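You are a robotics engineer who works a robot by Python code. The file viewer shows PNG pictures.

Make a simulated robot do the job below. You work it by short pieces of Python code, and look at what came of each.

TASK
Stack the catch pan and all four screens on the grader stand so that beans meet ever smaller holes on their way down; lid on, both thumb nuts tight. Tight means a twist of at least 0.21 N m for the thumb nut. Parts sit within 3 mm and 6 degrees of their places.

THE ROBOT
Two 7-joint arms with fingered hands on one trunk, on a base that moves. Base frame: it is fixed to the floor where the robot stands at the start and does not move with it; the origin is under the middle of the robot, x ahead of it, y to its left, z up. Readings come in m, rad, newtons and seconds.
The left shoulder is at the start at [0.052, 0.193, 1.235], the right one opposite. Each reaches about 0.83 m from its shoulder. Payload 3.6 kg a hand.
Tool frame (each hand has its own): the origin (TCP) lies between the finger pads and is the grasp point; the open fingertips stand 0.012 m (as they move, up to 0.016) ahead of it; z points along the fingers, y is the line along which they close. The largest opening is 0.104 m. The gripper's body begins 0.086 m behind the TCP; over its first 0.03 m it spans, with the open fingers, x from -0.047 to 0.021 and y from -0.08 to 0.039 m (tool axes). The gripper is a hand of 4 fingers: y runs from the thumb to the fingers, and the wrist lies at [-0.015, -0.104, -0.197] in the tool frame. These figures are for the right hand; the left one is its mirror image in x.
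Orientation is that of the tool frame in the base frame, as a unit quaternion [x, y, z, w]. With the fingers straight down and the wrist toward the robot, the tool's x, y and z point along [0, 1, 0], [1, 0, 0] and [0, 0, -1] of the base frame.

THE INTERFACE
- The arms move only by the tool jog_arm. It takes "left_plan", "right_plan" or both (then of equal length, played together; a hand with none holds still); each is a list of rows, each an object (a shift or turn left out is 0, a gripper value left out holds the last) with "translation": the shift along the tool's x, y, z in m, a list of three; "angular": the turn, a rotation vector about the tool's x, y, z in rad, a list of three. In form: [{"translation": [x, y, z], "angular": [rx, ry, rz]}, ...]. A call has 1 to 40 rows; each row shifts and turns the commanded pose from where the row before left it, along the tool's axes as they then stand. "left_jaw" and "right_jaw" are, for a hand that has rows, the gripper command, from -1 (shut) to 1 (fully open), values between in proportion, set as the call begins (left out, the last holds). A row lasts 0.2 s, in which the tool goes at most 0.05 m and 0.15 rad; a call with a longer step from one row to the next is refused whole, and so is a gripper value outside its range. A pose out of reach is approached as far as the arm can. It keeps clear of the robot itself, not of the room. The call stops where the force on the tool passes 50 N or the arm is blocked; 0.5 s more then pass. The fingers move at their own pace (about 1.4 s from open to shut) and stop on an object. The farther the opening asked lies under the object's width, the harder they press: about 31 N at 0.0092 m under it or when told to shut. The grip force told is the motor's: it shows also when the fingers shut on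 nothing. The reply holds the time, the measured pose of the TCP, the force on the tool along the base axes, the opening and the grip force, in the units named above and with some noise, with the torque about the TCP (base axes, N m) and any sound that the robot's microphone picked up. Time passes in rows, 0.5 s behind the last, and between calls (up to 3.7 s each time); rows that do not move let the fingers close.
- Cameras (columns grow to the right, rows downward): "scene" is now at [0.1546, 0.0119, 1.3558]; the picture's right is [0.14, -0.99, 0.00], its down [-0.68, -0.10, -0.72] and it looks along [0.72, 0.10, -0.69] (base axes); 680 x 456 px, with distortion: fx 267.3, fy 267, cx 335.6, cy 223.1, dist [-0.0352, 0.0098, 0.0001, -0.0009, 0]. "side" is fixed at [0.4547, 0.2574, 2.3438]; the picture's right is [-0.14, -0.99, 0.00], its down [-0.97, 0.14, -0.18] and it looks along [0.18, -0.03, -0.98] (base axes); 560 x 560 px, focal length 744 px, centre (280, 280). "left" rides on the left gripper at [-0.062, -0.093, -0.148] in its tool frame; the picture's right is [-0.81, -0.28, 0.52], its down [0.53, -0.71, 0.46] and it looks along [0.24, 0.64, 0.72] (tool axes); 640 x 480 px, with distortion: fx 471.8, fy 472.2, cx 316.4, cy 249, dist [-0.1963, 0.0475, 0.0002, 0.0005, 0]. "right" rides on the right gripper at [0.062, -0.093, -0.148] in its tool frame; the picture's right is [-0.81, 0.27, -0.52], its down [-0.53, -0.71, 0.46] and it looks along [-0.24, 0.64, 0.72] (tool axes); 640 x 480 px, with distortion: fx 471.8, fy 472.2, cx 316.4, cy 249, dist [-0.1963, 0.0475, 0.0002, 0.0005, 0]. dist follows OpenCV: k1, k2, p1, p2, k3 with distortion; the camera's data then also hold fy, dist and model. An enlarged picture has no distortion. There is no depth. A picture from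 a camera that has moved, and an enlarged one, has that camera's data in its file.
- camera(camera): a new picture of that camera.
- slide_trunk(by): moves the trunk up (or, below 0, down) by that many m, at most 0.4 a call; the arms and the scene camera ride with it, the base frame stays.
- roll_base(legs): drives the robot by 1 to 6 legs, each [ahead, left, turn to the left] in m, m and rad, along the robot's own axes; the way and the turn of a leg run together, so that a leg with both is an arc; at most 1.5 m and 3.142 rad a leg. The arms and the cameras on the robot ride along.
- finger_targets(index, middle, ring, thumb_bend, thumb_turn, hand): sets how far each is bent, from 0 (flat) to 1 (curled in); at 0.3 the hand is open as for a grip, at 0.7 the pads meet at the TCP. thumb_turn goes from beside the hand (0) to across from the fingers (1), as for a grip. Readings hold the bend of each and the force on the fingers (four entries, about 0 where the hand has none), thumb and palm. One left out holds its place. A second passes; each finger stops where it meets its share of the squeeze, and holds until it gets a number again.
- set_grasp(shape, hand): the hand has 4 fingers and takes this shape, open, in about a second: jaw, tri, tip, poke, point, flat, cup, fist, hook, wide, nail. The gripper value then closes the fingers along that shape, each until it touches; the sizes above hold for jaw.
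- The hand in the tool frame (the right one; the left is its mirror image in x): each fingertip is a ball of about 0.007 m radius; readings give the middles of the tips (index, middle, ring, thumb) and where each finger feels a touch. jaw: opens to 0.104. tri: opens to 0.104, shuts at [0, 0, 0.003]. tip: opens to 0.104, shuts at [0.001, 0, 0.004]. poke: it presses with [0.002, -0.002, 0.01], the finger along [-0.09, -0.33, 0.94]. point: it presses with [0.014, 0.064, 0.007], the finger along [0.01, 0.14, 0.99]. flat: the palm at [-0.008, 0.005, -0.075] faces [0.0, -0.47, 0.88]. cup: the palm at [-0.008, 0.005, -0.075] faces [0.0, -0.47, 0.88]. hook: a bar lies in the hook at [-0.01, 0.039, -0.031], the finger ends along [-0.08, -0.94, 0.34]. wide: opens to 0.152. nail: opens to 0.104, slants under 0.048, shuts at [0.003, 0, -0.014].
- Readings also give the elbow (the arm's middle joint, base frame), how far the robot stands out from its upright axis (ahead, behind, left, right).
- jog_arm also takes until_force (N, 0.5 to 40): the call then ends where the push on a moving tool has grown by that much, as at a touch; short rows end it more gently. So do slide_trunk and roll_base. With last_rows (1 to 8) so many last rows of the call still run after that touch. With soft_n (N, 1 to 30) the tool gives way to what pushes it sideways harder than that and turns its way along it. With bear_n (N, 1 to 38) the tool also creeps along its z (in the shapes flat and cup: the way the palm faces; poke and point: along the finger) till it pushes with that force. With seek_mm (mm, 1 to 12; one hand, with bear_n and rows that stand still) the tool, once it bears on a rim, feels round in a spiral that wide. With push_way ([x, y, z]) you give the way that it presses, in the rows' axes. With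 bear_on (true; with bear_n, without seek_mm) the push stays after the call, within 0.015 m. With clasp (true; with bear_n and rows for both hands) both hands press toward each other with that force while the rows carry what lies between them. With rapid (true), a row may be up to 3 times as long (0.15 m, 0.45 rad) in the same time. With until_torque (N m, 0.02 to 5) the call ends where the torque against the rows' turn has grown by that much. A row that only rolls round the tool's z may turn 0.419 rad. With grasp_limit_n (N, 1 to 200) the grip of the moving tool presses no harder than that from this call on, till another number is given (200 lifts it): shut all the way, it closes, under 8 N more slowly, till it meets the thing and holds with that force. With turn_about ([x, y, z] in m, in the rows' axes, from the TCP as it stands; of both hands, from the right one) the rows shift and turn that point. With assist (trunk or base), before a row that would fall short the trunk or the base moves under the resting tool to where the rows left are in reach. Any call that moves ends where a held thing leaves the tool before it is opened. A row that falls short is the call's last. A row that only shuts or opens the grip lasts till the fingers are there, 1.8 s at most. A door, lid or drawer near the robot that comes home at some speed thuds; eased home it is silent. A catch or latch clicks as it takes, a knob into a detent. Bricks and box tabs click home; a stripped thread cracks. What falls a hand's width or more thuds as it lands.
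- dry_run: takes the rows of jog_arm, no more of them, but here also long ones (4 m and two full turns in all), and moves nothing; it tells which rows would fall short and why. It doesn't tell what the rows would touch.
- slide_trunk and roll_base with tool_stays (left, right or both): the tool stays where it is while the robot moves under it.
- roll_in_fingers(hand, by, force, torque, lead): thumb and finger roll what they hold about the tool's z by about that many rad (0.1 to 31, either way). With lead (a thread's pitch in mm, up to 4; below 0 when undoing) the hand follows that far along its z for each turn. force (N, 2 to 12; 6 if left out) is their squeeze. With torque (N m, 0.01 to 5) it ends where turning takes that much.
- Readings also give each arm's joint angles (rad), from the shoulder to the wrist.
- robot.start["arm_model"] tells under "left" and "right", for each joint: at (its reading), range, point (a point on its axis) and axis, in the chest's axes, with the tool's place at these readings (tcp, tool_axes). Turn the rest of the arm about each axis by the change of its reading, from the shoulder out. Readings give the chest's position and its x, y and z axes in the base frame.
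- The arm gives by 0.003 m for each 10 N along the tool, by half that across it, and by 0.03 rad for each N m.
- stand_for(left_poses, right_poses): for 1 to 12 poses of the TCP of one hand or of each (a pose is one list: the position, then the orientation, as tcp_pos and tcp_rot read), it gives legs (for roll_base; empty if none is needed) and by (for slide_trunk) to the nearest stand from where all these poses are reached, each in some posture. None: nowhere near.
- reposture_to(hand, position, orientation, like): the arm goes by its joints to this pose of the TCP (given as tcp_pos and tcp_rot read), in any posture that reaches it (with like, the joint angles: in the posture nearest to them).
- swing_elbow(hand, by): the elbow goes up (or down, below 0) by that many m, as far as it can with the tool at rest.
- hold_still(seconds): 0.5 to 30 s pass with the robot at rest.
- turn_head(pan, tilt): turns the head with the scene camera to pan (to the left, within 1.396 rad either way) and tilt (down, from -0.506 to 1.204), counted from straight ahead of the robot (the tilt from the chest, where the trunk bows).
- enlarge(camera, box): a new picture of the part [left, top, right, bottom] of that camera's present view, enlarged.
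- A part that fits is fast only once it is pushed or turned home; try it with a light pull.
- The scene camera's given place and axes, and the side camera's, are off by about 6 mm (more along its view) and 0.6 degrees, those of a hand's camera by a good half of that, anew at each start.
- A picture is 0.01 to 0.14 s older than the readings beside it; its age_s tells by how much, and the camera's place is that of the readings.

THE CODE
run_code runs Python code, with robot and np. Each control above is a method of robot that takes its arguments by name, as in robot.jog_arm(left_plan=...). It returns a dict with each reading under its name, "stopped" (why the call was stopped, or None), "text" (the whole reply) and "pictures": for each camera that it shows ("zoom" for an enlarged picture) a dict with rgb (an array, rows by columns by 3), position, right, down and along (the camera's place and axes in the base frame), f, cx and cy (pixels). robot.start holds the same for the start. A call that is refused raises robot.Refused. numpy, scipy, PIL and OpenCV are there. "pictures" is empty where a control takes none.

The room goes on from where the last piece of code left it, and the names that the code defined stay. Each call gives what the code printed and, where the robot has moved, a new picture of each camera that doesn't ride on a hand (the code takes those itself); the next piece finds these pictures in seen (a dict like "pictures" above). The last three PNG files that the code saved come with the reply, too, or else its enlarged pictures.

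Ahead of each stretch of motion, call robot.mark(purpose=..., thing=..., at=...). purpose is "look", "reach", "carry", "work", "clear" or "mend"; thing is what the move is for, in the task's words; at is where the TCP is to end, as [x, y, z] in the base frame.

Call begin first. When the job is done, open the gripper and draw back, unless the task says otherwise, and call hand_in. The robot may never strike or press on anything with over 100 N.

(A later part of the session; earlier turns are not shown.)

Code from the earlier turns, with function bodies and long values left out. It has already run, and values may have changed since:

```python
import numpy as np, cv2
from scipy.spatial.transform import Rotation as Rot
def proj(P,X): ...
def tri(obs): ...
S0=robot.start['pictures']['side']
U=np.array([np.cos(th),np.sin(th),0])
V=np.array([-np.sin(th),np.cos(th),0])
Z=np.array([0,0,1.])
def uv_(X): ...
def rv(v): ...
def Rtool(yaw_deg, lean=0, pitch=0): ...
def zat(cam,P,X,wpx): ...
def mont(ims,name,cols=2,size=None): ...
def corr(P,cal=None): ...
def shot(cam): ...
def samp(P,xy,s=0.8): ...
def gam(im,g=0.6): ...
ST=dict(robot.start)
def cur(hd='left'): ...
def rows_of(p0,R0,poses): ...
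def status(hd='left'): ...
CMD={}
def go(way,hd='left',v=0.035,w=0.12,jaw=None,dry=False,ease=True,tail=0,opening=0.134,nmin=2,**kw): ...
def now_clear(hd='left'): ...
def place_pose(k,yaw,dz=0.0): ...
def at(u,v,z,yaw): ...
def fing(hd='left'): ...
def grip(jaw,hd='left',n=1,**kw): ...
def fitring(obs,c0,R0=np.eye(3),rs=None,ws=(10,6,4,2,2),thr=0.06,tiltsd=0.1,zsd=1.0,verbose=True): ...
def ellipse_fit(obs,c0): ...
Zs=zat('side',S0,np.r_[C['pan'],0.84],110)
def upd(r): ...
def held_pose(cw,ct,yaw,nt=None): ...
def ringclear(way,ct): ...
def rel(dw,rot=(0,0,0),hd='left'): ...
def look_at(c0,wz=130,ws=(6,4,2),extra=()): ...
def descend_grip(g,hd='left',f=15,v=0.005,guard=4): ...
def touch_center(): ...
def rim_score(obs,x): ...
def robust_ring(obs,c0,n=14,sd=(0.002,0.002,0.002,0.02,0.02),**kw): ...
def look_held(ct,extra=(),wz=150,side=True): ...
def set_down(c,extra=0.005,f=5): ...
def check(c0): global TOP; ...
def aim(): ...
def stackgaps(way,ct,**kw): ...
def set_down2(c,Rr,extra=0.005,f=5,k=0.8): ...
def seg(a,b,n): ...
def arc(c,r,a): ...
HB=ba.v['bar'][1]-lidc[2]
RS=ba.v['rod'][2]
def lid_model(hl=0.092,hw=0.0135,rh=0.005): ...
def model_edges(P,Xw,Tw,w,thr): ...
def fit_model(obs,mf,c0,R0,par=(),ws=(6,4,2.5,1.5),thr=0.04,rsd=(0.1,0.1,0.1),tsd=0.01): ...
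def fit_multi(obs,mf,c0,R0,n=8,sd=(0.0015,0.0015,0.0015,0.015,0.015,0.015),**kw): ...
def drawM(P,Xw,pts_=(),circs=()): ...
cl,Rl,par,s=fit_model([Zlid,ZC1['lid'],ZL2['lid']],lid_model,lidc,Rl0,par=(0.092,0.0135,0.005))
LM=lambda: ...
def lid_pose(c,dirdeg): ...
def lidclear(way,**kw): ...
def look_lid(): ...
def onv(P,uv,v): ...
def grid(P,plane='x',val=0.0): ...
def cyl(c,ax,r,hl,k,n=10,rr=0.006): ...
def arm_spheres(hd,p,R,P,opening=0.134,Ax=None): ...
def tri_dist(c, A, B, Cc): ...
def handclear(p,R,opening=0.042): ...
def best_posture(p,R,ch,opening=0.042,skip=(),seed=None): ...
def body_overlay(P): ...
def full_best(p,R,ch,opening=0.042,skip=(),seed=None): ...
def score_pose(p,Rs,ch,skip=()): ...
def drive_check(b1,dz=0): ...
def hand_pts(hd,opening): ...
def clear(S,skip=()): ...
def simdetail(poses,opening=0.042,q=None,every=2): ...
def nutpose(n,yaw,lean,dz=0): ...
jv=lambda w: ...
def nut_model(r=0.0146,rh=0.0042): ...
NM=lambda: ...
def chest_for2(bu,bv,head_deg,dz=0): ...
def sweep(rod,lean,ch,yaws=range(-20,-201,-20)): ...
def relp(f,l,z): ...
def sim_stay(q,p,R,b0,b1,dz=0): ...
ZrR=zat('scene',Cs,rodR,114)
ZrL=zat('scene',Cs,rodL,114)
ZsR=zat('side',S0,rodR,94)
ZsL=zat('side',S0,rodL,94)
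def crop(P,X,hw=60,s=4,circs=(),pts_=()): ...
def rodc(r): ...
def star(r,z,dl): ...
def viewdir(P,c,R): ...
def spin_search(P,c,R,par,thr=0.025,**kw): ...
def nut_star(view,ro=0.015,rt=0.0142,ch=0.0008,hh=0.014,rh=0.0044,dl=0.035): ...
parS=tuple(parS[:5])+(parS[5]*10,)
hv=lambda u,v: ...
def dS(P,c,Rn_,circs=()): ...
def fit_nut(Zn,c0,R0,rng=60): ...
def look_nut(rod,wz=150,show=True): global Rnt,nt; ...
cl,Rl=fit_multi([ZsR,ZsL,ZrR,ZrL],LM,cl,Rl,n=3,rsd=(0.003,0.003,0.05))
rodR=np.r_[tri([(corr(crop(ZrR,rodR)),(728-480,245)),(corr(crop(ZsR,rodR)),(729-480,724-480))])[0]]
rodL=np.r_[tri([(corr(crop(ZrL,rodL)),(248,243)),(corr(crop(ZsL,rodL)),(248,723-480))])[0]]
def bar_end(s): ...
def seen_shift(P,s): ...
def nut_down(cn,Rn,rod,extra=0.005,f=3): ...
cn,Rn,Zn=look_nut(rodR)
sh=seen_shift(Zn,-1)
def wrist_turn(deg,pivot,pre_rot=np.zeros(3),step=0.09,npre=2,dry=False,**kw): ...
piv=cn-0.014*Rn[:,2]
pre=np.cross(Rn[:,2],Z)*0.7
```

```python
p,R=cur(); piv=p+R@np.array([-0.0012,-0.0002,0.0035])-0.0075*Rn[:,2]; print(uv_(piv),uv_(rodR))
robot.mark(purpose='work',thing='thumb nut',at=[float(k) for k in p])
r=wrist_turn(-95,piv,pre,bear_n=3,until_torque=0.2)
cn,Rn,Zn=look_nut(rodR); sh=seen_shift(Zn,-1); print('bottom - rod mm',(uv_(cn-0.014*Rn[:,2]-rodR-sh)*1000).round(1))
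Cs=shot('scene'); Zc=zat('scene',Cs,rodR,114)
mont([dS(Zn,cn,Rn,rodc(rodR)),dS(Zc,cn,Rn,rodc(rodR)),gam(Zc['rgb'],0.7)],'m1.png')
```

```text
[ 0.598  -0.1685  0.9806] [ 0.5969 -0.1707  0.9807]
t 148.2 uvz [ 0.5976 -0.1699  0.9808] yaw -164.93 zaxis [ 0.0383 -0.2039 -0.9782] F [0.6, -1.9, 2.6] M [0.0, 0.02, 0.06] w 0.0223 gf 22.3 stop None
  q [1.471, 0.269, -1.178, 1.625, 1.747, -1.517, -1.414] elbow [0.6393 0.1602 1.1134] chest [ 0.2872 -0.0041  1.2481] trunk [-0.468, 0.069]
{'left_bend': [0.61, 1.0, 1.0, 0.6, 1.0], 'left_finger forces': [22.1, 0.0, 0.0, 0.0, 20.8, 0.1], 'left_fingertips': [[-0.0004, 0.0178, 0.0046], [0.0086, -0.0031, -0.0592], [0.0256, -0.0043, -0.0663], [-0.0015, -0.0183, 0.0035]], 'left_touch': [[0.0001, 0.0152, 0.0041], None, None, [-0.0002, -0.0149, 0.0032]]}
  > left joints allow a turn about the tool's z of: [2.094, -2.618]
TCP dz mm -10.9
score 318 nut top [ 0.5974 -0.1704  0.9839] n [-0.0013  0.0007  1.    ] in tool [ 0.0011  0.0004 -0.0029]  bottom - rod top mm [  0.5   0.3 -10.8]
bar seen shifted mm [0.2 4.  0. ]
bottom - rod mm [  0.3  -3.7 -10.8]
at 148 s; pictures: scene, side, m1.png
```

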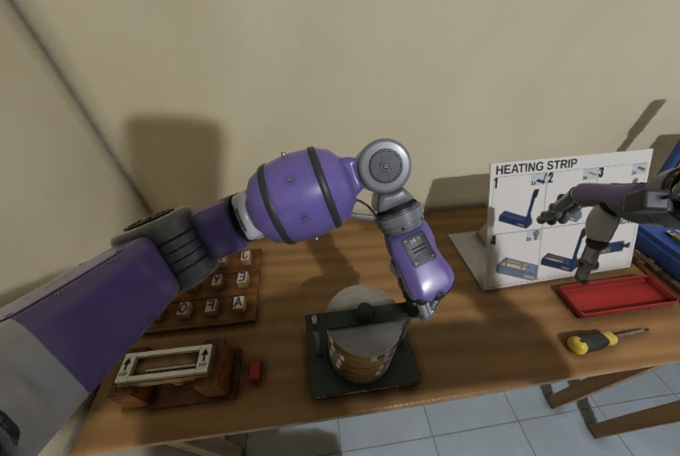

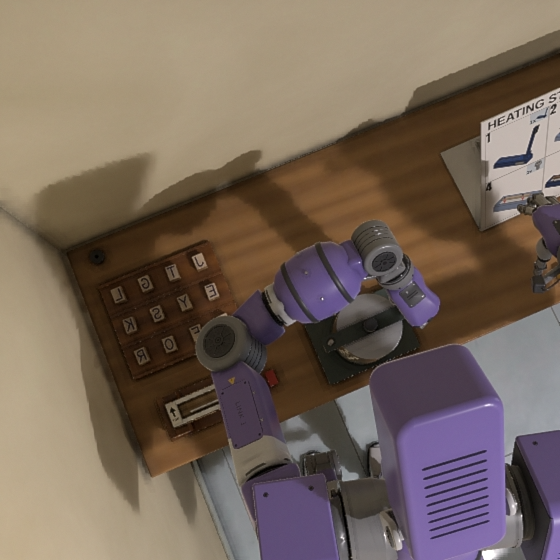

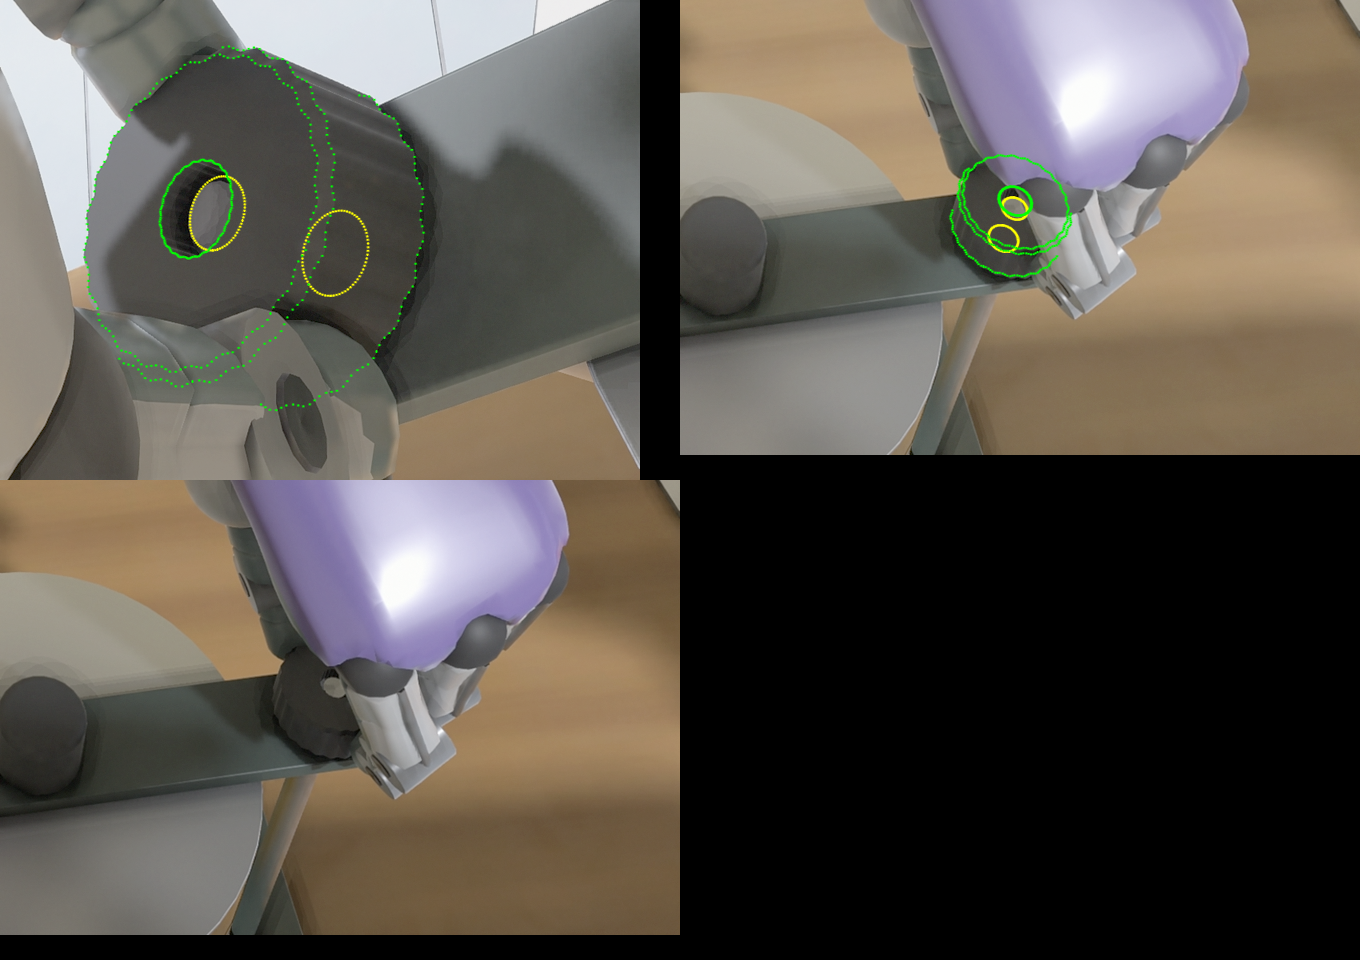

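```python
r=grip(jv(0.040)); CMD['left']=None
tgt=(np.r_[rodR[:2],0.9788],Rtool(-165))
go([tgt],v=0.004,w=0.06); now_clear(); fing()
def report(r):
    upd(r); CMD['left']=None; status(); fing()
    for ln in r['text'].split('\n'):
        if not ln.startswith(('left_','right_','time_s','trunk','robot x','stands','chest','head')): print('  >',ln)
def nut_state(rod,c_guess,s):
    L=shot('left'); Zn=zat('left',L,c_guess-[0,0,0.006],170); Cs=shot('scene'); Zc=zat('scene',Cs,rod,114)
    c,Rn,_,sc=fit_nut(Zn,c_guess,np.eye(3)); 
    # height from the ray's nearest point to the rod's axis
    Q=corr(Zn); d=c-Q['position']; t=((rod-Q['position'])[:2]@d[:2])/(d[:2]@d[:2]); zt_=(Q['position']+t*d)[2]
    print('score',sc,'nut top',uv_(c),'n',uv_(Rn[:,2]),'top z on axis %.4f'%zt_,'gap to bar mm %.1f'%((zt_-0.014-cl[2]-HB)*1000),'spin %.1f'%(np.degrees(np.arctan2(Rn[1,0],Rn[0,0]))%15))
    mont([dS(Zn,c,Rn,rodc(rod)),gam(Zc['rgb'],0.7)],'m1.png'); return c
if np.linalg.norm(ST['left_contact_force'])<3:
    r=robot.roll_in_fingers(hand='left',by=6.28,force=7,torque=0.28); report(r)
cN=nut_state(rodR,np.r_[rodR[:2],0.981],-1)
```

```text
t 149.6 uvz [ 0.5986 -0.1699  0.9784] yaw -164.91 zaxis [ 0.0397 -0.1998 -0.979 ] F [-1.2, -0.5, 0.1] M [-0.01, -0.02, 0.0] w 0.0407 gf 0.0 stop None
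  q [1.471, 0.267, -1.18, 1.623, 1.744, -1.517, -1.414] elbow [0.6393 0.1602 1.1134] chest [ 0.2875 -0.0038  1.2481] trunk [-0.468, 0.069]
{'left_bend': [0.54, 0.93, 0.96, 0.54, 1.0], 'left_finger forces': [0.0, 0.0, 0.0, 0.0, 0.0, 0.1], 'left_fingertips': [[0.0005, 0.0276, 0.0039], [0.0086, -0.0039, -0.0482], [0.0252, -0.0064, -0.057], [0.0002, -0.028, 0.0027]]}
  > left joints allow a turn about the tool's z of: [2.094, -2.618]
rows 6 miss(uvz mm) [0.8 1.7 1.6] rot mrad [ 4.2 -4.2 -1.8]
t 151.2 uvz [ 0.5977 -0.1691  0.9804] yaw -165.10 zaxis [ 0.0042  0.0042 -1.    ] F [-0.3, -0.2, -0.4] M [0.01, 0.01, 0.01] w 0.041 gf 0.0 stop None
  q [1.545, 0.145, -1.236, 1.452, 1.784, -1.655, -1.335] elbow [0.6414 0.122  1.1298] chest [ 0.2875 -0.0037  1.2481] trunk [-0.468, 0.069]
  > left joints allow a turn about the tool's z of: [1.92, -3.84]
{'rodL': (0.13, 'fore'), 'rodR': (0.014, 'fingers'), 'stack': (0.011, 'thumb'), 'knob': (0.056, 'thumb'), 'wall': (0.248, 'wrist'), 'wallL': (0.208, 'upper'), 'card': (0.257, 'wrist'), 'prop': (0.337, 'wrist')}
{'left_bend': [0.54, 0.93, 0.95, 0.53, 1.0], 'left_finger forces': [0.0, 0.2, 0.0, 0.1, 0.0, 0.0], 'left_fingertips': [[0.0005, 0.0276, 0.0039], [0.0088, -0.0031, -0.0471], [0.0246, -0.0071, -0.0561], [0.0002, -0.028, 0.0027]]}
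t 176.2 uvz [ 0.5968 -0.1705  0.9804] yaw -165.10 zaxis [ 0.0042  0.0014 -1.    ] F [0.4, 0.3, -0.8] M [0.0, 0.01, 0.01] w 0.0345 gf 0.1 stop None
  q [1.543, 0.147, -1.237, 1.456, 1.782, -1.653, -1.335] elbow [0.6419 0.1202 1.1283] chest [ 0.2875 -0.0038  1.2481] trunk [-0.468, 0.069]
{'left_bend': [0.57, 0.96, 0.97, 0.56, 1.0], 'left_finger forces': [0.0, 0.0, 0.1, 0.0, 0.1, 0.1], 'left_fingertips': [[-0.0005, 0.0234, 0.0042], [0.0079, -0.0032, -0.0518], [0.0245, -0.0052, -0.0584], [0.0013, -0.0261, 0.0028]]}
  > fingers rolled: 6.266
  > strokes: 11
score 377 nut top [ 0.5978 -0.1706  0.9813] n [0.0071 0.001  1.    ] top z on axis 0.9805 gap to bar mm 1.8 spin 7.8
at 176 s; pictures: scene, side, m1.png
```

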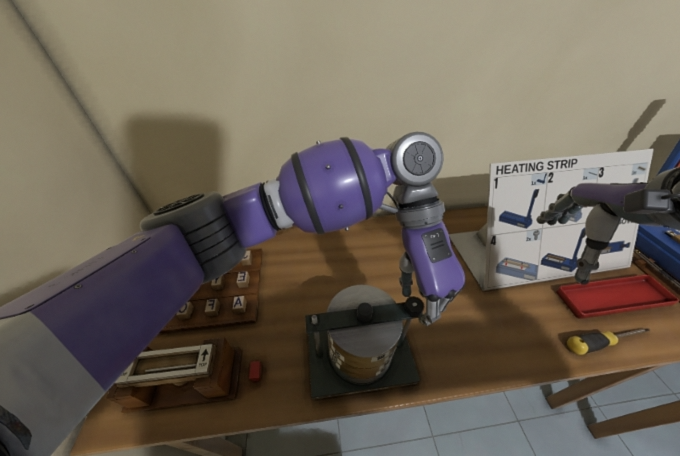

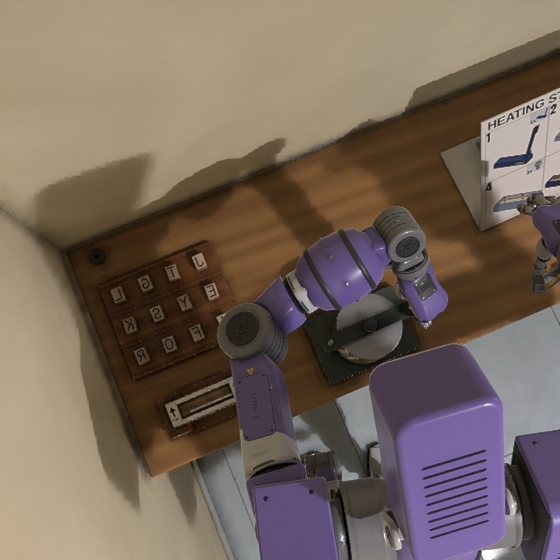

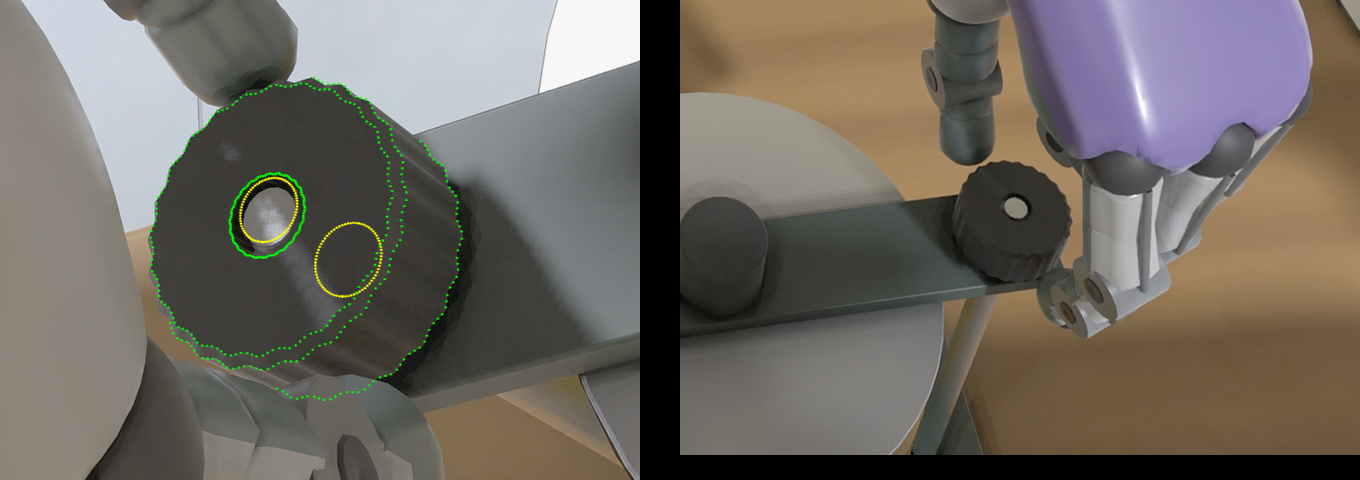

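```python
r=robot.roll_in_fingers(hand='left',by=9.0,force=8,torque=0.28,lead=2.8); report(r); print(r['text'])
cN=nut_state(rodR,np.r_[rodR[:2],0.979],-1)
```

```text
t 208.8 uvz [ 0.5968 -0.1703  0.9768] yaw -165.10 zaxis [ 0.0042  0.0014 -1.    ] F [0.0, 0.6, 0.8] M [0.0, 0.01, 0.01] w 0.0296 gf 0.1 stop None
  q [1.538, 0.147, -1.241, 1.452, 1.777, -1.649, -1.34] elbow [0.6395 0.1247 1.1283] chest [ 0.2875 -0.0038  1.2481] trunk [-0.468, 0.069]
{'left_bend': [0.57, 0.96, 0.97, 0.58, 1.0], 'left_finger forces': [0.1, 0.1, 0.0, 0.0, 0.1, 0.0], 'left_fingertips': [[-0.0001, 0.023, 0.0059], [0.0079, -0.0032, -0.0518], [0.0245, -0.0052, -0.0584], [-0.0001, -0.0249, 0.0029]]}
  > fingers rolled: 8.988
  > strokes: 15
time_s: 208.8
left_tcp_pos: [0.6205, -0.01, 0.9768]
left_tcp_rot: [0.866, -0.501, 0.001, -0.002]
left_contact_force: [0.0, 0.6, 0.8]
left_mean force: [0.26, -0.38, 0.1]
left_moment: [0.0, 0.01, 0.01]
left_gripper_width: 0.0296
left_grasp_force: 0.1
left_shape: tip
left_bend: [0.57, 0.96, 0.97, 0.58, 1.0]
left_finger forces: [0.1, 0.1, 0.0, 0.0, 0.1, 0.0]
left_fingertips: [[-0.0001, 0.023, 0.0059], [0.0079, -0.0032, -0.0518], [0.0245, -0.0052, -0.0584], [-0.0001, -0.0249, 0.0029]]
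left_joint angles: [1.538, 0.147, -1.241, 1.452, 1.777, -1.649, -1.34]
left_elbow: [0.5854, 0.286, 1.1283]
right_tcp_pos: [0.7034, -0.2247, 1.0595]
right_tcp_rot: [0.705, 0.709, 0.001, -0.002]
right_contact_force: [0.3, -0.2, 0.4]
right_mean force: [-0.03, 0.03, 0.08]
right_moment: [0.0, 0.0, -0.03]
right_gripper_width: 0.1034
right_grasp_force: 0.0
right_shape: jaw
right_bend: [0.3, 0.3, 0.3, 0.3, 0.97]
right_finger forces: [0.1, 0.1, 0.0, 0.1, 0.1, 0.0]
right_fingertips: [[0.0059, 0.0581, 0.0031], [-0.01, 0.0586, 0.0042], [-0.0279, 0.0585, 0.0001], [0.0001, -0.0588, 0.0014]]
right_joint angles: [1.22, 1.342, -0.721, 2.201, -2.061, 1.318, -2.339]
right_elbow: [0.3826, -0.4208, 1.1963]
trunk travel left (down, up): [-0.468, 0.069]
robot x, y, heading: [0.2489, 0.0708, 0.007]
stands out: [0.534, 0.26, 0.28, 0.565]
chest position: [0.2787, 0.0707, 1.2481]
chest axes: [[0.9347, 0.0054, -0.3553], [-0.0058, 1.0, 0.0], [0.3553, 0.0021, 0.9348]]
head pan, tilt: [0.138, 0.763]
fingers rolled: 8.988
strokes: 15
score 99 nut top [ 0.6044 -0.1648  0.978 ] n [-0.0202  0.0262  0.9995] top z on axis 0.9649 gap to bar mm -13.7 spin 14.4
at 209 s; pictures: scene, side, m1.png
```

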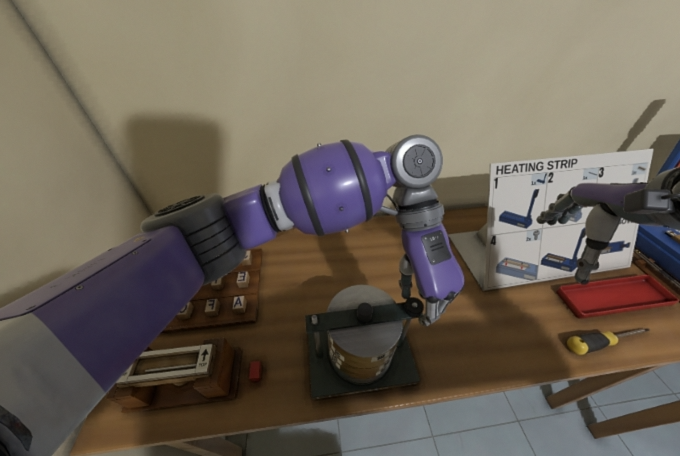

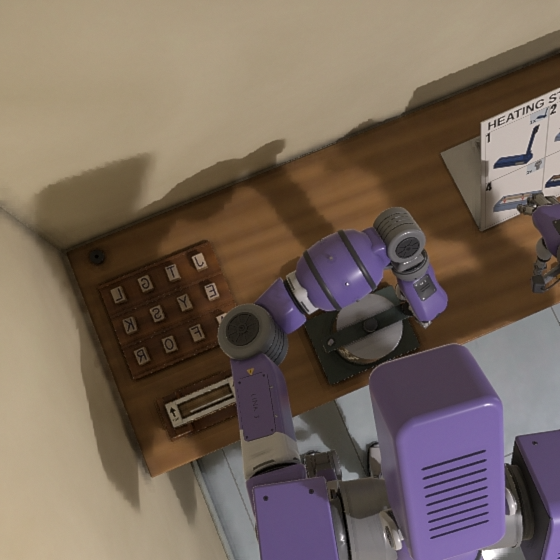

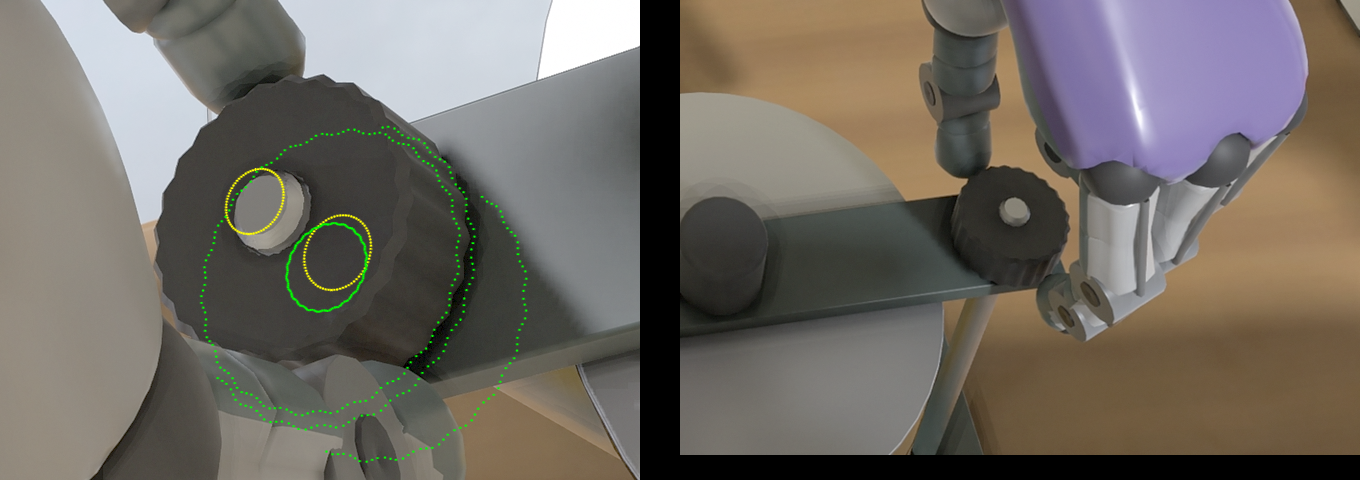

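```python
import inspect
status(); fing()
print(ST.keys())
```

```text
t 208.8 uvz [ 0.5968 -0.1703  0.9768] yaw -165.10 zaxis [ 0.0042  0.0014 -1.    ] F [0.0, 0.6, 0.8] M [0.0, 0.01, 0.01] w 0.0296 gf 0.1 stop None
  q [1.538, 0.147, -1.241, 1.452, 1.777, -1.649, -1.34] elbow [0.6395 0.1247 1.1283] chest [ 0.2875 -0.0038  1.2481] trunk [-0.468, 0.069]
{'left_bend': [0.57, 0.96, 0.97, 0.58, 1.0], 'left_finger forces': [0.1, 0.1, 0.0, 0.0, 0.1, 0.0], 'left_fingertips': [[-0.0001, 0.023, 0.0059], [0.0079, -0.0032, -0.0518], [0.0245, -0.0052, -0.0584], [-0.0001, -0.0249, 0.0029]]}
dict_keys(['stopped', 'text', 'time_s', 'left_tcp_pos', 'left_tcp_rot', 'left_contact_force', 'left_moment', 'left_gripper_width', 'left_grasp_force', 'left_shape', 'left_bend', 'left_finger forces', 'left_fingertips', 'left_joint angles', 'left_elbow', 'right_tcp_pos', 'right_tcp_rot', 'right_contact_force', 'right_moment', 'right_gripper_width', 'right_grasp_force', 'right_shape', 'right_bend', 'right_finger forces', 'right_fingertips', 'right_joint angles', 'right_elbow', 'trunk travel left (down, up)', 'robot x, y, heading', 'stands out', 'chest position', 'chest axes', 'head pan, tilt', 'pictures', 'arm_model', "left joints allow a turn about the tool's z of", 'left_mean force', 'right_mean force', 'stopped in row 8 (left hand)', 'stopped in row 7 (left hand)', 'stopped in row 6 (left hand)', 'stopped in row 14 (left hand)', "right joints allow a turn about the tool's z of", 'stopped in row 9 (left hand)', 'fingers rolled', 'strokes'])
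at 209 s; pictures: none, as the robot has not moved
```

```python
L=shot('left'); Zn=zat('left',L,rodR-[0,0,0.008],170); Cs=shot('scene'); Zc=zat('scene',Cs,rodR,114)
mont([Zn['rgb'],gam(Zc['rgb'],0.7)],'m1.png')
print(ST['text'])
```

```text
time_s: 0.0
left_tcp_pos: [0.4167, 0.3043, 1.0436]
left_tcp_rot: [0.707, 0.707, 0.001, 0.0]
left_contact_force: [-0.1, 0.3, 0.5]
left_moment: [0.03, -0.01, -0.02]
left_gripper_width: 0.1036
left_grasp_force: 0.0
left_shape: jaw
left_bend: [0.3, 0.3, 0.3, 0.3, 0.97]
left_finger forces: [0.1, 0.0, 0.0, 0.0, 0.0, 0.0]
left_fingertips: [[-0.0055, 0.0583, 0.0029], [0.0111, 0.0586, 0.0038], [0.0281, 0.0602, -0.0009], [-0.0004, -0.0587, 0.0019]]
left_joint angles: [0.663, 0.693, 0.215, 2.344, 0.78, -1.927, 0.358]
left_elbow: [0.1463, 0.4, 1.0153]
right_tcp_pos: [0.4131, -0.0753, 1.0589]
right_tcp_rot: [0.707, 0.707, 0.0, 0.0]
right_contact_force: [0.3, -0.3, -0.2]
right_moment: [-0.03, 0.01, 0.0]
right_gripper_width: 0.1034
right_grasp_force: 0.1
right_shape: jaw
right_bend: [0.3, 0.3, 0.3, 0.3, 0.97]
right_finger forces: [0.1, 0.0, 0.0, 0.0, 0.1, 0.1]
right_fingertips: [[0.0059, 0.0581, 0.0031], [-0.01, 0.0586, 0.0042], [-0.0279, 0.0585, 0.0001], [0.0001, -0.0588, 0.0014]]
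right_joint angles: [1.749, 0.698, -1.278, 2.382, -2.22, 1.805, -1.634]
right_elbow: [0.3073, -0.3714, 1.1923]
trunk travel left (down, up): [-0.463, 0.074]
robot x, y, heading: [0.0016, -0.0028, -0.0]
stands out: [0.491, 0.26, 0.472, 0.441]
chest position: [0.034, 0.0004, 1.2425]
chest axes: [[0.9301, 0.0, -0.3673], [0.0, 1.0, 0.0], [0.3673, 0.0, 0.9301]]
head pan, tilt: [0.138, 0.763]
at 209 s; pictures: m1.png
```

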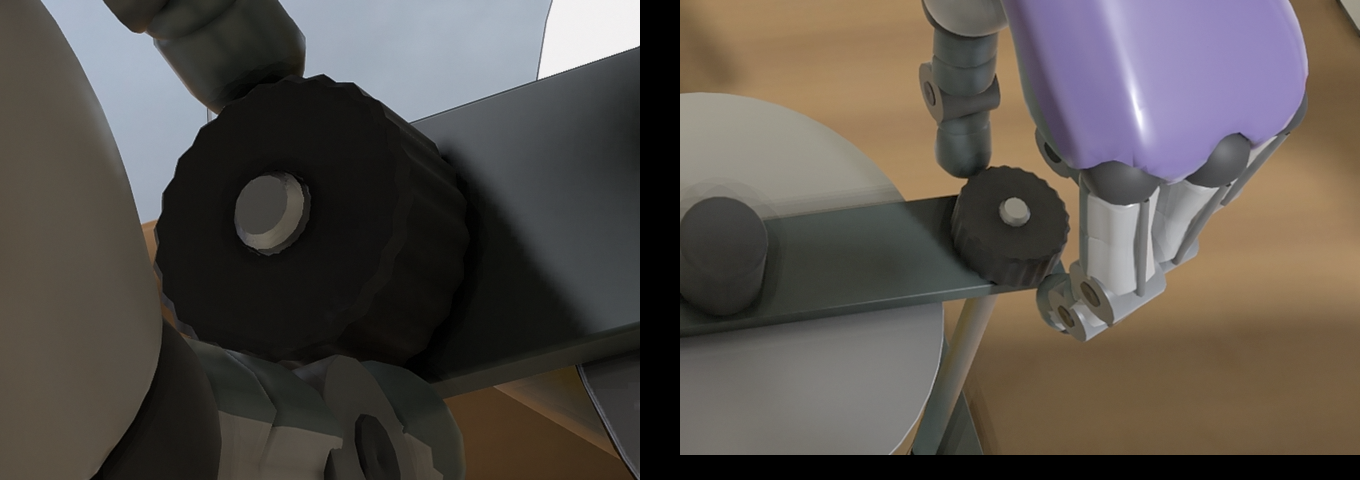

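```python
Zl=zat('scene',Cs,rodL-[0,0,0.01],114); Zm=zat('scene',Cs,cl,170)
circ=[(cl+Rl@[s*RS,0,HB],0.0052) for s in (1,-1)]+rodc(rodL)+rodc(rodR)
print(cl,Rl,RS,HB)
mont([gam(Zl['rgb'],0.7),gam(Zm['rgb'],0.7)],'m1.png')
```

```text
[0.5998 0.0676 0.9589] [[-0.2729 -0.962  -0.0021]
 [ 0.962  -0.2729 -0.0066]
 [ 0.0058 -0.0038  1.    ]] 0.08002145160695136 0.00579132927187842
at 209 s; pictures: m1.png
```

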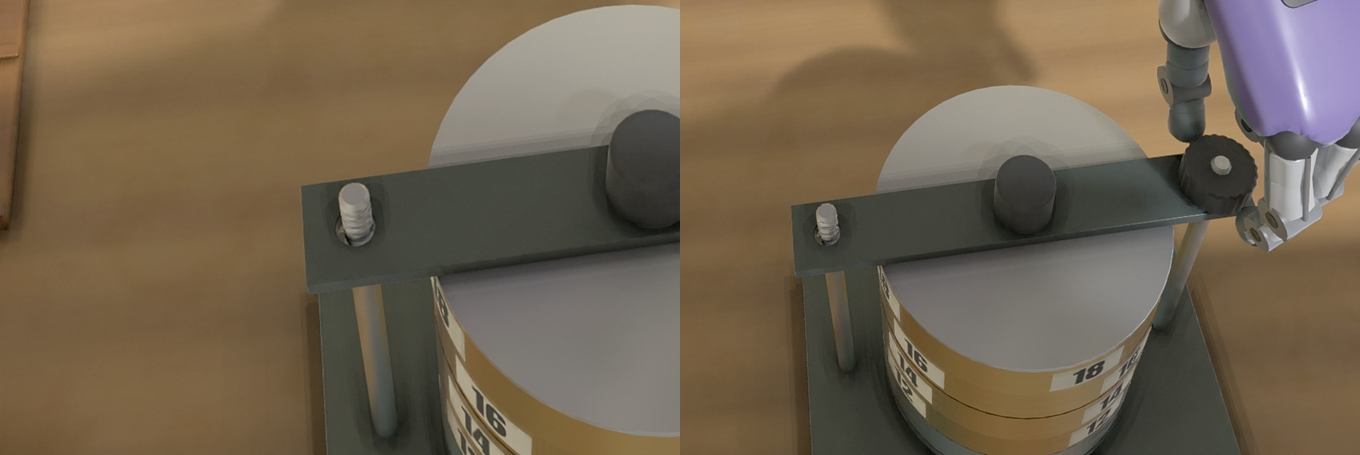

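```python
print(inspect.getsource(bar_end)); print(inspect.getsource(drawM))
Xm,Tm=bar_end(1); Xw=cl+Xm@Rl.T
P2=dict(Zl); P2['rgb']=gam(Zl['rgb'],0.7)
im=drawM(P2,Xw,circs=[(cl+Rl@[RS,0,HB],0.0052)]+rodc(rodL))
sh=seen_shift(Zl,1)
import cv2
Zs=zat('side',S0,cl,140)
mont([cv2.resize(np.array(im)[130:330,250:550],None,fx=3,fy=3,interpolation=cv2.INTER_CUBIC),gam(Zs['rgb'],0.7)],'m1.png')
```

```text
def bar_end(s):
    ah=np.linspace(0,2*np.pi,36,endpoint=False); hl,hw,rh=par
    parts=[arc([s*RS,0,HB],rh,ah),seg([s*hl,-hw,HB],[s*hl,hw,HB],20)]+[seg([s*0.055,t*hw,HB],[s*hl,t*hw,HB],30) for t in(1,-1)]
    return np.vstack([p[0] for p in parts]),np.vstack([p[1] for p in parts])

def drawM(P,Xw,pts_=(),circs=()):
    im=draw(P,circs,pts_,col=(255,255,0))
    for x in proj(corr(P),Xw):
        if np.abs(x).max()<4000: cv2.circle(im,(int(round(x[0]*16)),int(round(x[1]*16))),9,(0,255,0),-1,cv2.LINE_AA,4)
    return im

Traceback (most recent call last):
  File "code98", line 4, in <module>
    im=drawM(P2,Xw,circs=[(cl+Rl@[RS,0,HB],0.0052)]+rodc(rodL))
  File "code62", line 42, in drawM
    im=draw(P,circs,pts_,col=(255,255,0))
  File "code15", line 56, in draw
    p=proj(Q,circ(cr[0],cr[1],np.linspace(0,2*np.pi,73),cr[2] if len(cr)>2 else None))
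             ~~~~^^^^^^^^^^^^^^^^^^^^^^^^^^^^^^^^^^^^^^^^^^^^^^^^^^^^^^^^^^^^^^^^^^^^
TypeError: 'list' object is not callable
at 209 s; pictures: none, as the robot has not moved
```

```python
import linecache,re
src=None
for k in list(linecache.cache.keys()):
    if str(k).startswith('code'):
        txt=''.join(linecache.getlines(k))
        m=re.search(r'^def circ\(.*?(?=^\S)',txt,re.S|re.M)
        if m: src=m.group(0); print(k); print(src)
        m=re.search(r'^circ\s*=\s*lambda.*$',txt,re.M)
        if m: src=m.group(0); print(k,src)
exec(src)
im=drawM(P2,Xw,circs=[(cl+Rl@[RS,0,HB],0.0052)]+rodc(rodL))
sh=seen_shift(Zl,1)
Sd=shot('side'); Zs=zat('side',Sd,cl,140)
mont([cv2.resize(np.array(im)[130:330,250:550],None,fx=3,fy=3,interpolation=cv2.INTER_CUBIC),gam(Zs['rgb'],0.7)],'m1.png')
```

```text
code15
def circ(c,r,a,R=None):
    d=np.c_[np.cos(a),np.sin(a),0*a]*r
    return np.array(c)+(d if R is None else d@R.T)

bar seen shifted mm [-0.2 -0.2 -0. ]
at 209 s; pictures: m1.png
```

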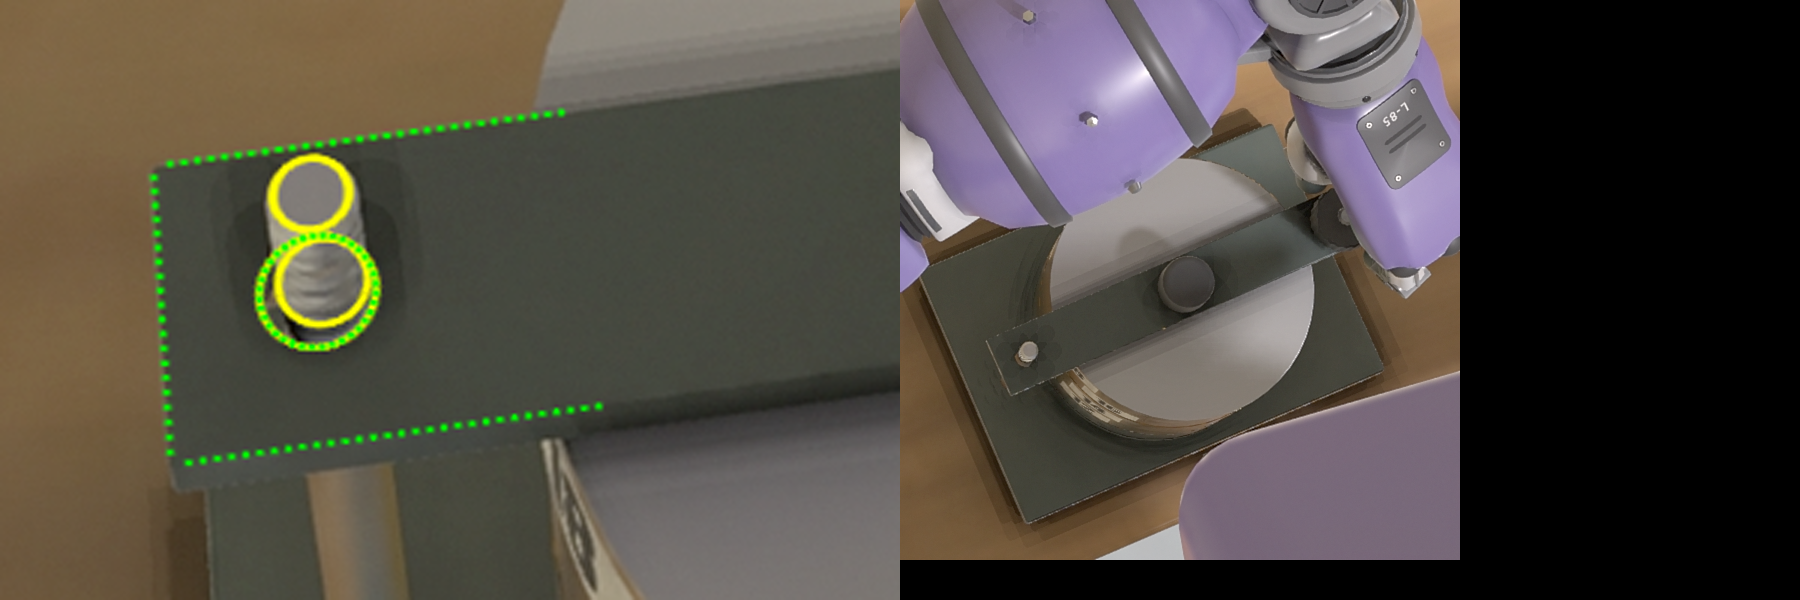

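```python
print(parS)
res=[]
for z0 in (0.978,0.979,0.980,0.981):
    for sp in (0,3.75,7.5,11.25):
        c0=np.r_[rodR[:2],z0]; R1=rv([0,0,np.radians(sp)]); vw=viewdir(Zc,c0,R1)
        o=fit_model([Zc],lambda:nut_star(vw,*parS),c0,R1,thr=0.025,ws=(8,5,3,2),tsd=0.004,rsd=(0.002,0.002,0.05))
        res.append(o)
o=max(res,key=lambda o:o[3]); c,Rn=o[0],o[1]
Q=corr(Zc); d=c-Q['position']; t=((rodR-Q['position'])[:2]@d[:2])/(d[:2]@d[:2]); print(uv_(c),o[3],'z on axis',(Q['position']+t*d)[2])
res=[]
for z0 in (0.978,0.979,0.980,0.981):
  for du in (-0.001,0,0.001):
    for sp in (0,3.75,7.5,11.25):
        c0=np.r_[rodR[:2],z0]+du*U; R1=rv([0,0,np.radians(sp)]); vw=viewdir(Zn,c0,R1)
        res.append(fit_model([Zn],lambda:nut_star(vw,*parS),c0,R1,thr=0.025,ws=(12,8,5,3,2),tsd=0.004,rsd=(0.002,0.002,0.05)))
o2=max(res,key=lambda o:o[3]); c2,Rn2=o2[0],o2[1]; print(uv_(c2),o2[3])
mont([dS(Zn,c2,Rn2,rodc(rodR)[:1]),dS(Zc,c,Rn,rodc(rodR)[:1])],'m1.png')
```

```text
(np.float64(0.015106185328704317), np.float64(0.014052924419769849), np.float64(0.0009619482484267878), np.float64(0.012973873865575934), np.float64(0.004378870276140431), np.float64(0.039527041174069494))
[ 0.5969 -0.1707  0.9792] 340 z on axis 0.9791604679880763
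[ 0.5976 -0.1699  0.9787] 327
at 209 s; pictures: m1.png
```

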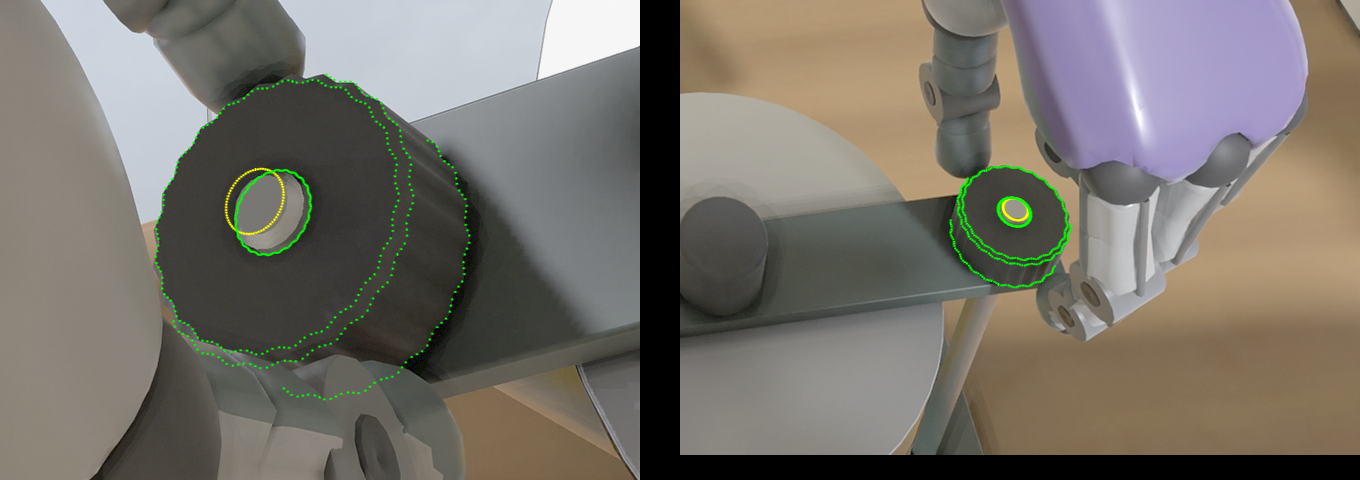

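```python
p,R=cur(); piv=np.r_[rodR[:2],0.972]
print(uv_(p),uv_(rodR))
poses=[]
for a in np.arange(0,-121,-5):
    Rk=rv([0,0,np.radians(a)]); poses.append((piv+Rk@(p+[0,0,0.0025]-piv),Rk@R))
print(robot.dry_run(left_plan=rows_of(p,R,poses))['text'][:900]); simdetail(poses,opening=0.03,every=2)
print([ (j['range']) for j in robot.start['arm_model']['left']['joints']] if 'joints' in robot.start['arm_model']['left'] else robot.start['arm_model']['left'])
```

```text
[ 0.5968 -0.1703  0.9768] [ 0.5969 -0.1707  0.9807]
left hand would fall short: row 25 (row 25: joint 6, 7 at its end (1 is at the shoulder); short by 0.001 m and 0.087 rad; another posture of the arm reaches the last pose; with assist the robot looks for a place from which the rows are in reach)
left fingertips at the last pose, as now bent (base frame): [[0.62, 0.013, 0.973], [0.612, -0.013, 1.03], [0.595, -0.015, 1.037], [0.62, -0.035, 0.976]]
[ 0.597 -0.17   0.979] e0.000 m0.36 [ 1.54  0.15 -1.24  1.46  1.78 -1.65 -1.33] elb [0.64 0.12 1.13] {'rodR': (8, 'thumb'), 'stack': (11, 'thumb')}
[ 0.597 -0.17   0.979] e0.000 m0.27 [ 1.56  0.09 -1.26  1.38  1.8  -1.74 -1.49] elb [0.64 0.1  1.14] {'rodR': (8, 'thumb'), 'stack': (14, 'thumb')}
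[ 0.597 -0.17   0.979] e0.000 m0.18 [ 1.59  0.04 -1.28  1.31  1.81 -1.82 -1.64] elb [0.64 0.09 1.14] {'rodR': (8, 'thumb'), 'stack': (14, 'fingers')}
[ 0.597 -0.17   0.979] e0.000 m0.10 [ 1.61 -0.02 -1.31  1.25  1.81 -1.9  -1.8 ] elb [0.63 0.07 1.15] {'rodR': (8, 'thumb'), 'stack': (11, 'fingers')}
[ 0.597 -0.17   0.979] e0.000 m0.03 [ 1.63 -0.06 -1.34  1.21  1.79 -1.98 -1.95] elb [0.63 0.06 1.15] {'rodR': (8, 'thumb'), 'stack': (8, 'fingers')}
[ 0.597 -0.17   0.979] e0.001 m0.00 [ 1.68 -0.1  -1.42  1.18  1.81 -2.01 -2.1 ] elb [0.63 0.04 1.17] {'rodR': (8, 'thumb'), 'stack': (5, 'fingers')}
[ 0.597 -0.17   0.979] e0.001 m0.00 [ 1.74 -0.14 -1.52  1.17  1.84 -2.01 -2.27] elb [0.63 0.03 1.18] {'rodR': (8, 'thumb'), 'stack': (4, 'fingers')}
[ 0.597 -0.17   0.979] e0.001 m0.00 [ 1.8  -0.17 -1.61  1.17  1.86 -2.01 -2.42] elb [0.62 0.02 1.2 ] {'rodR': (8, 'thumb'), 'stack': (3, 'fingers')}
[ 0.597 -0.17   0.979] e0.001 m0.00 [ 1.85 -0.19 -1.68  1.19  1.86 -2.01 -2.57] elb [0.62 0.02 1.21] {'rodR': (8, 'thumb'), 'stack': (3, 'fingers')}
[ 0.597 -0.171  0.979] e0.000 m0.00 [ 1.88 -0.21 -1.73  1.23  1.83 -2.01 -2.71] elb [0.62 0.01 1.22] {'rodR': (8, 'thumb'), 'stack': (3, 'fingers')}
[ 0.597 -0.171  0.979] e0.000 m0.00 [ 1.91 -0.22 -1.76  1.29  1.78 -2.01 -2.84] elb [0.62 0.01 1.23] {'rodR': (8, 'thumb'), 'stack': (3, 'fingers')}
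[ 0.597 -0.171  0.979] e0.000 m0.00 [ 1.93 -0.23 -1.77  1.35  1.72 -2.   -2.96] elb [0.62 0.01 1.23] {'rodR': (8, 'thumb'), 'stack': (3, 'fingers')}
[ 0.597 -0.171  0.979] e0.022 m0.00 [ 1.93 -0.22 -1.77  1.43  1.64 -2.01 -3.  ] elb [0.62 0.01 1.23] {'rodR': (8, 'thumb'), 'stack': (3, 'fingers')}
{'at': [0.66357, 0.69307, 0.21398, 2.34328, 0.77981, -1.92667, 0.35867], 'range': [[-1.15192, 2.96706], [-0.40143, 2.56563], [-2.56563, 2.56563], [0.03491, 2.51327], [-2.86234, 2.86234], [-2.00713, 2.00713], [-3.00197, 3.00197]], 'point': [[0.02, 0.1246, 0.0], [0.02, 0.1926, 0.0], [0.0643, 0.2524, -0.0567], [0.1878, 0.3967, -0.1684], [0.2265, 0.3831, -0.0809], [0.258, 0.3186, 0.1013], [0.3049, 0.3186, 0.0726]], 'axis': [[0.0, -1.0, 0.0], [0.7878, 0.0, 0.6159], [-0.4738, -0.6389, 0.6061], [0.5518, -0.7518, -0.3611], [-0.1608, 0.329, -0.9305], [-0.1832, -0.9364, -0.2994], [-0.8531, 0.0, 0.5218]], 'slides': [False, False, False, False, False, False, False], 'tcp': [0.4276, 0.3036, -0.0438], 'tool_axes': [[0.0, 1.0, -0.0001], [0.9301, 0.0, 0.3673], [0.3673, -0.0001, -0.9301]]}
at 209 s; pictures: scene, side
```

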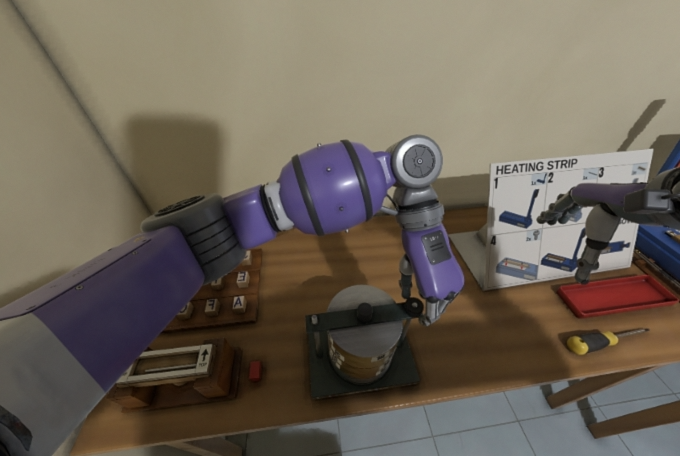

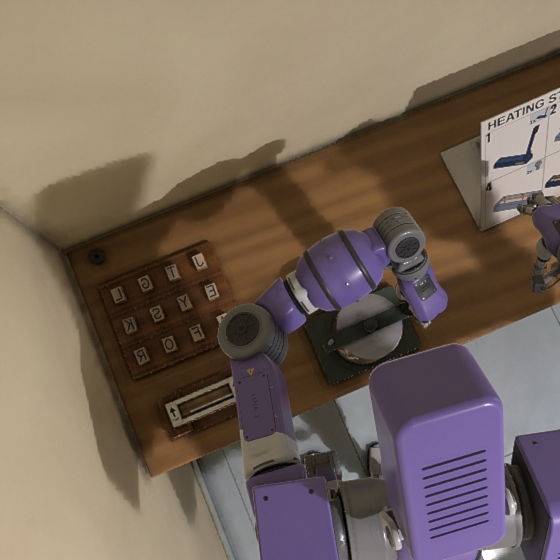

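```python
def stroke(rod,deg,step=0.06,pitch=0.002,dry=False,tail=0,**kw):
    p,R=cur(); piv=np.r_[rod[:2],p[2]]; n=int(np.ceil(abs(np.radians(deg))/step)); w=np.ones(n); w[0]=0.5; ang=np.cumsum(w)/w.sum()*np.radians(deg)
    poses=[(piv+rv([0,0,a])@(p-piv)+[0,0,pitch*a/(2*np.pi)],rv([0,0,a])@R) for a in ang]
    rows=rows_of(p,R,poses)+[dict(translation=[0,0,0])]*tail
    if dry: print(robot.dry_run(left_plan=rows)['text'].split('\n')[0]); simdetail(poses,opening=0.03,every=4); return
    r=upd(robot.jog_arm(left_plan=rows,**kw)); CMD['left']=None; status(); fing()
    for ln in r['text'].split('\n'):
        if not ln.startswith(('left_','right_','time_s','trunk','robot x','stands','chest','head')): print('  >',ln)
    R2=cur()[1]; print('turned deg %.1f'%np.degrees(Rot.from_matrix(R2@R.T).as_rotvec()[2])); return r
robot.mark(purpose='work',thing='thumb nut',at=[float(rodR[0]),float(rodR[1]),0.9788])
CMD['left']=None
p,R=cur()
r=upd(robot.jog_arm(left_plan=[dict(translation=[float(k) for k in R.T@np.array([0,0,0.0011])])]*2+[dict(translation=[0,0,0])]*3,left_jaw=-1,grasp_limit_n=30)); status(); fing()
L=shot('left'); Zn=zat('left',L,rodR-[0,0,0.008],170); Cs=shot('scene'); Zc=zat('scene',Cs,rodR,114)
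mont([gam(Zn['rgb'],0.6),gam(Zc['rgb'],0.7)],'m1.png')
```

```text
t 210.2 uvz [ 0.5977 -0.1708  0.9782] yaw -165.26 zaxis [ 0.0028  0.0028 -1.    ] F [-0.2, -0.1, -2.0] M [0.01, 0.03, 0.0] w 0.0207 gf 29.9 stop None
  q [1.539, 0.145, -1.237, 1.45, 1.778, -1.653, -1.339] elbow [0.6395 0.1247 1.1283] chest [ 0.2877 -0.0039  1.2481] trunk [-0.468, 0.069]
{'left_bend': [0.62, 0.99, 1.0, 0.61, 1.0], 'left_finger forces': [26.9, 0.1, 0.0, 0.0, 27.6, 0.0], 'left_fingertips': [[-0.0003, 0.0183, 0.0036], [0.0089, -0.0042, -0.056], [0.0242, -0.0062, -0.0631], [-0.0003, -0.0195, 0.0027]], 'left_touch': [[0.0, 0.0146, 0.0038], None, None, [0.0014, -0.0144, 0.0027]]}
at 210 s; pictures: scene, side, m1.png
```

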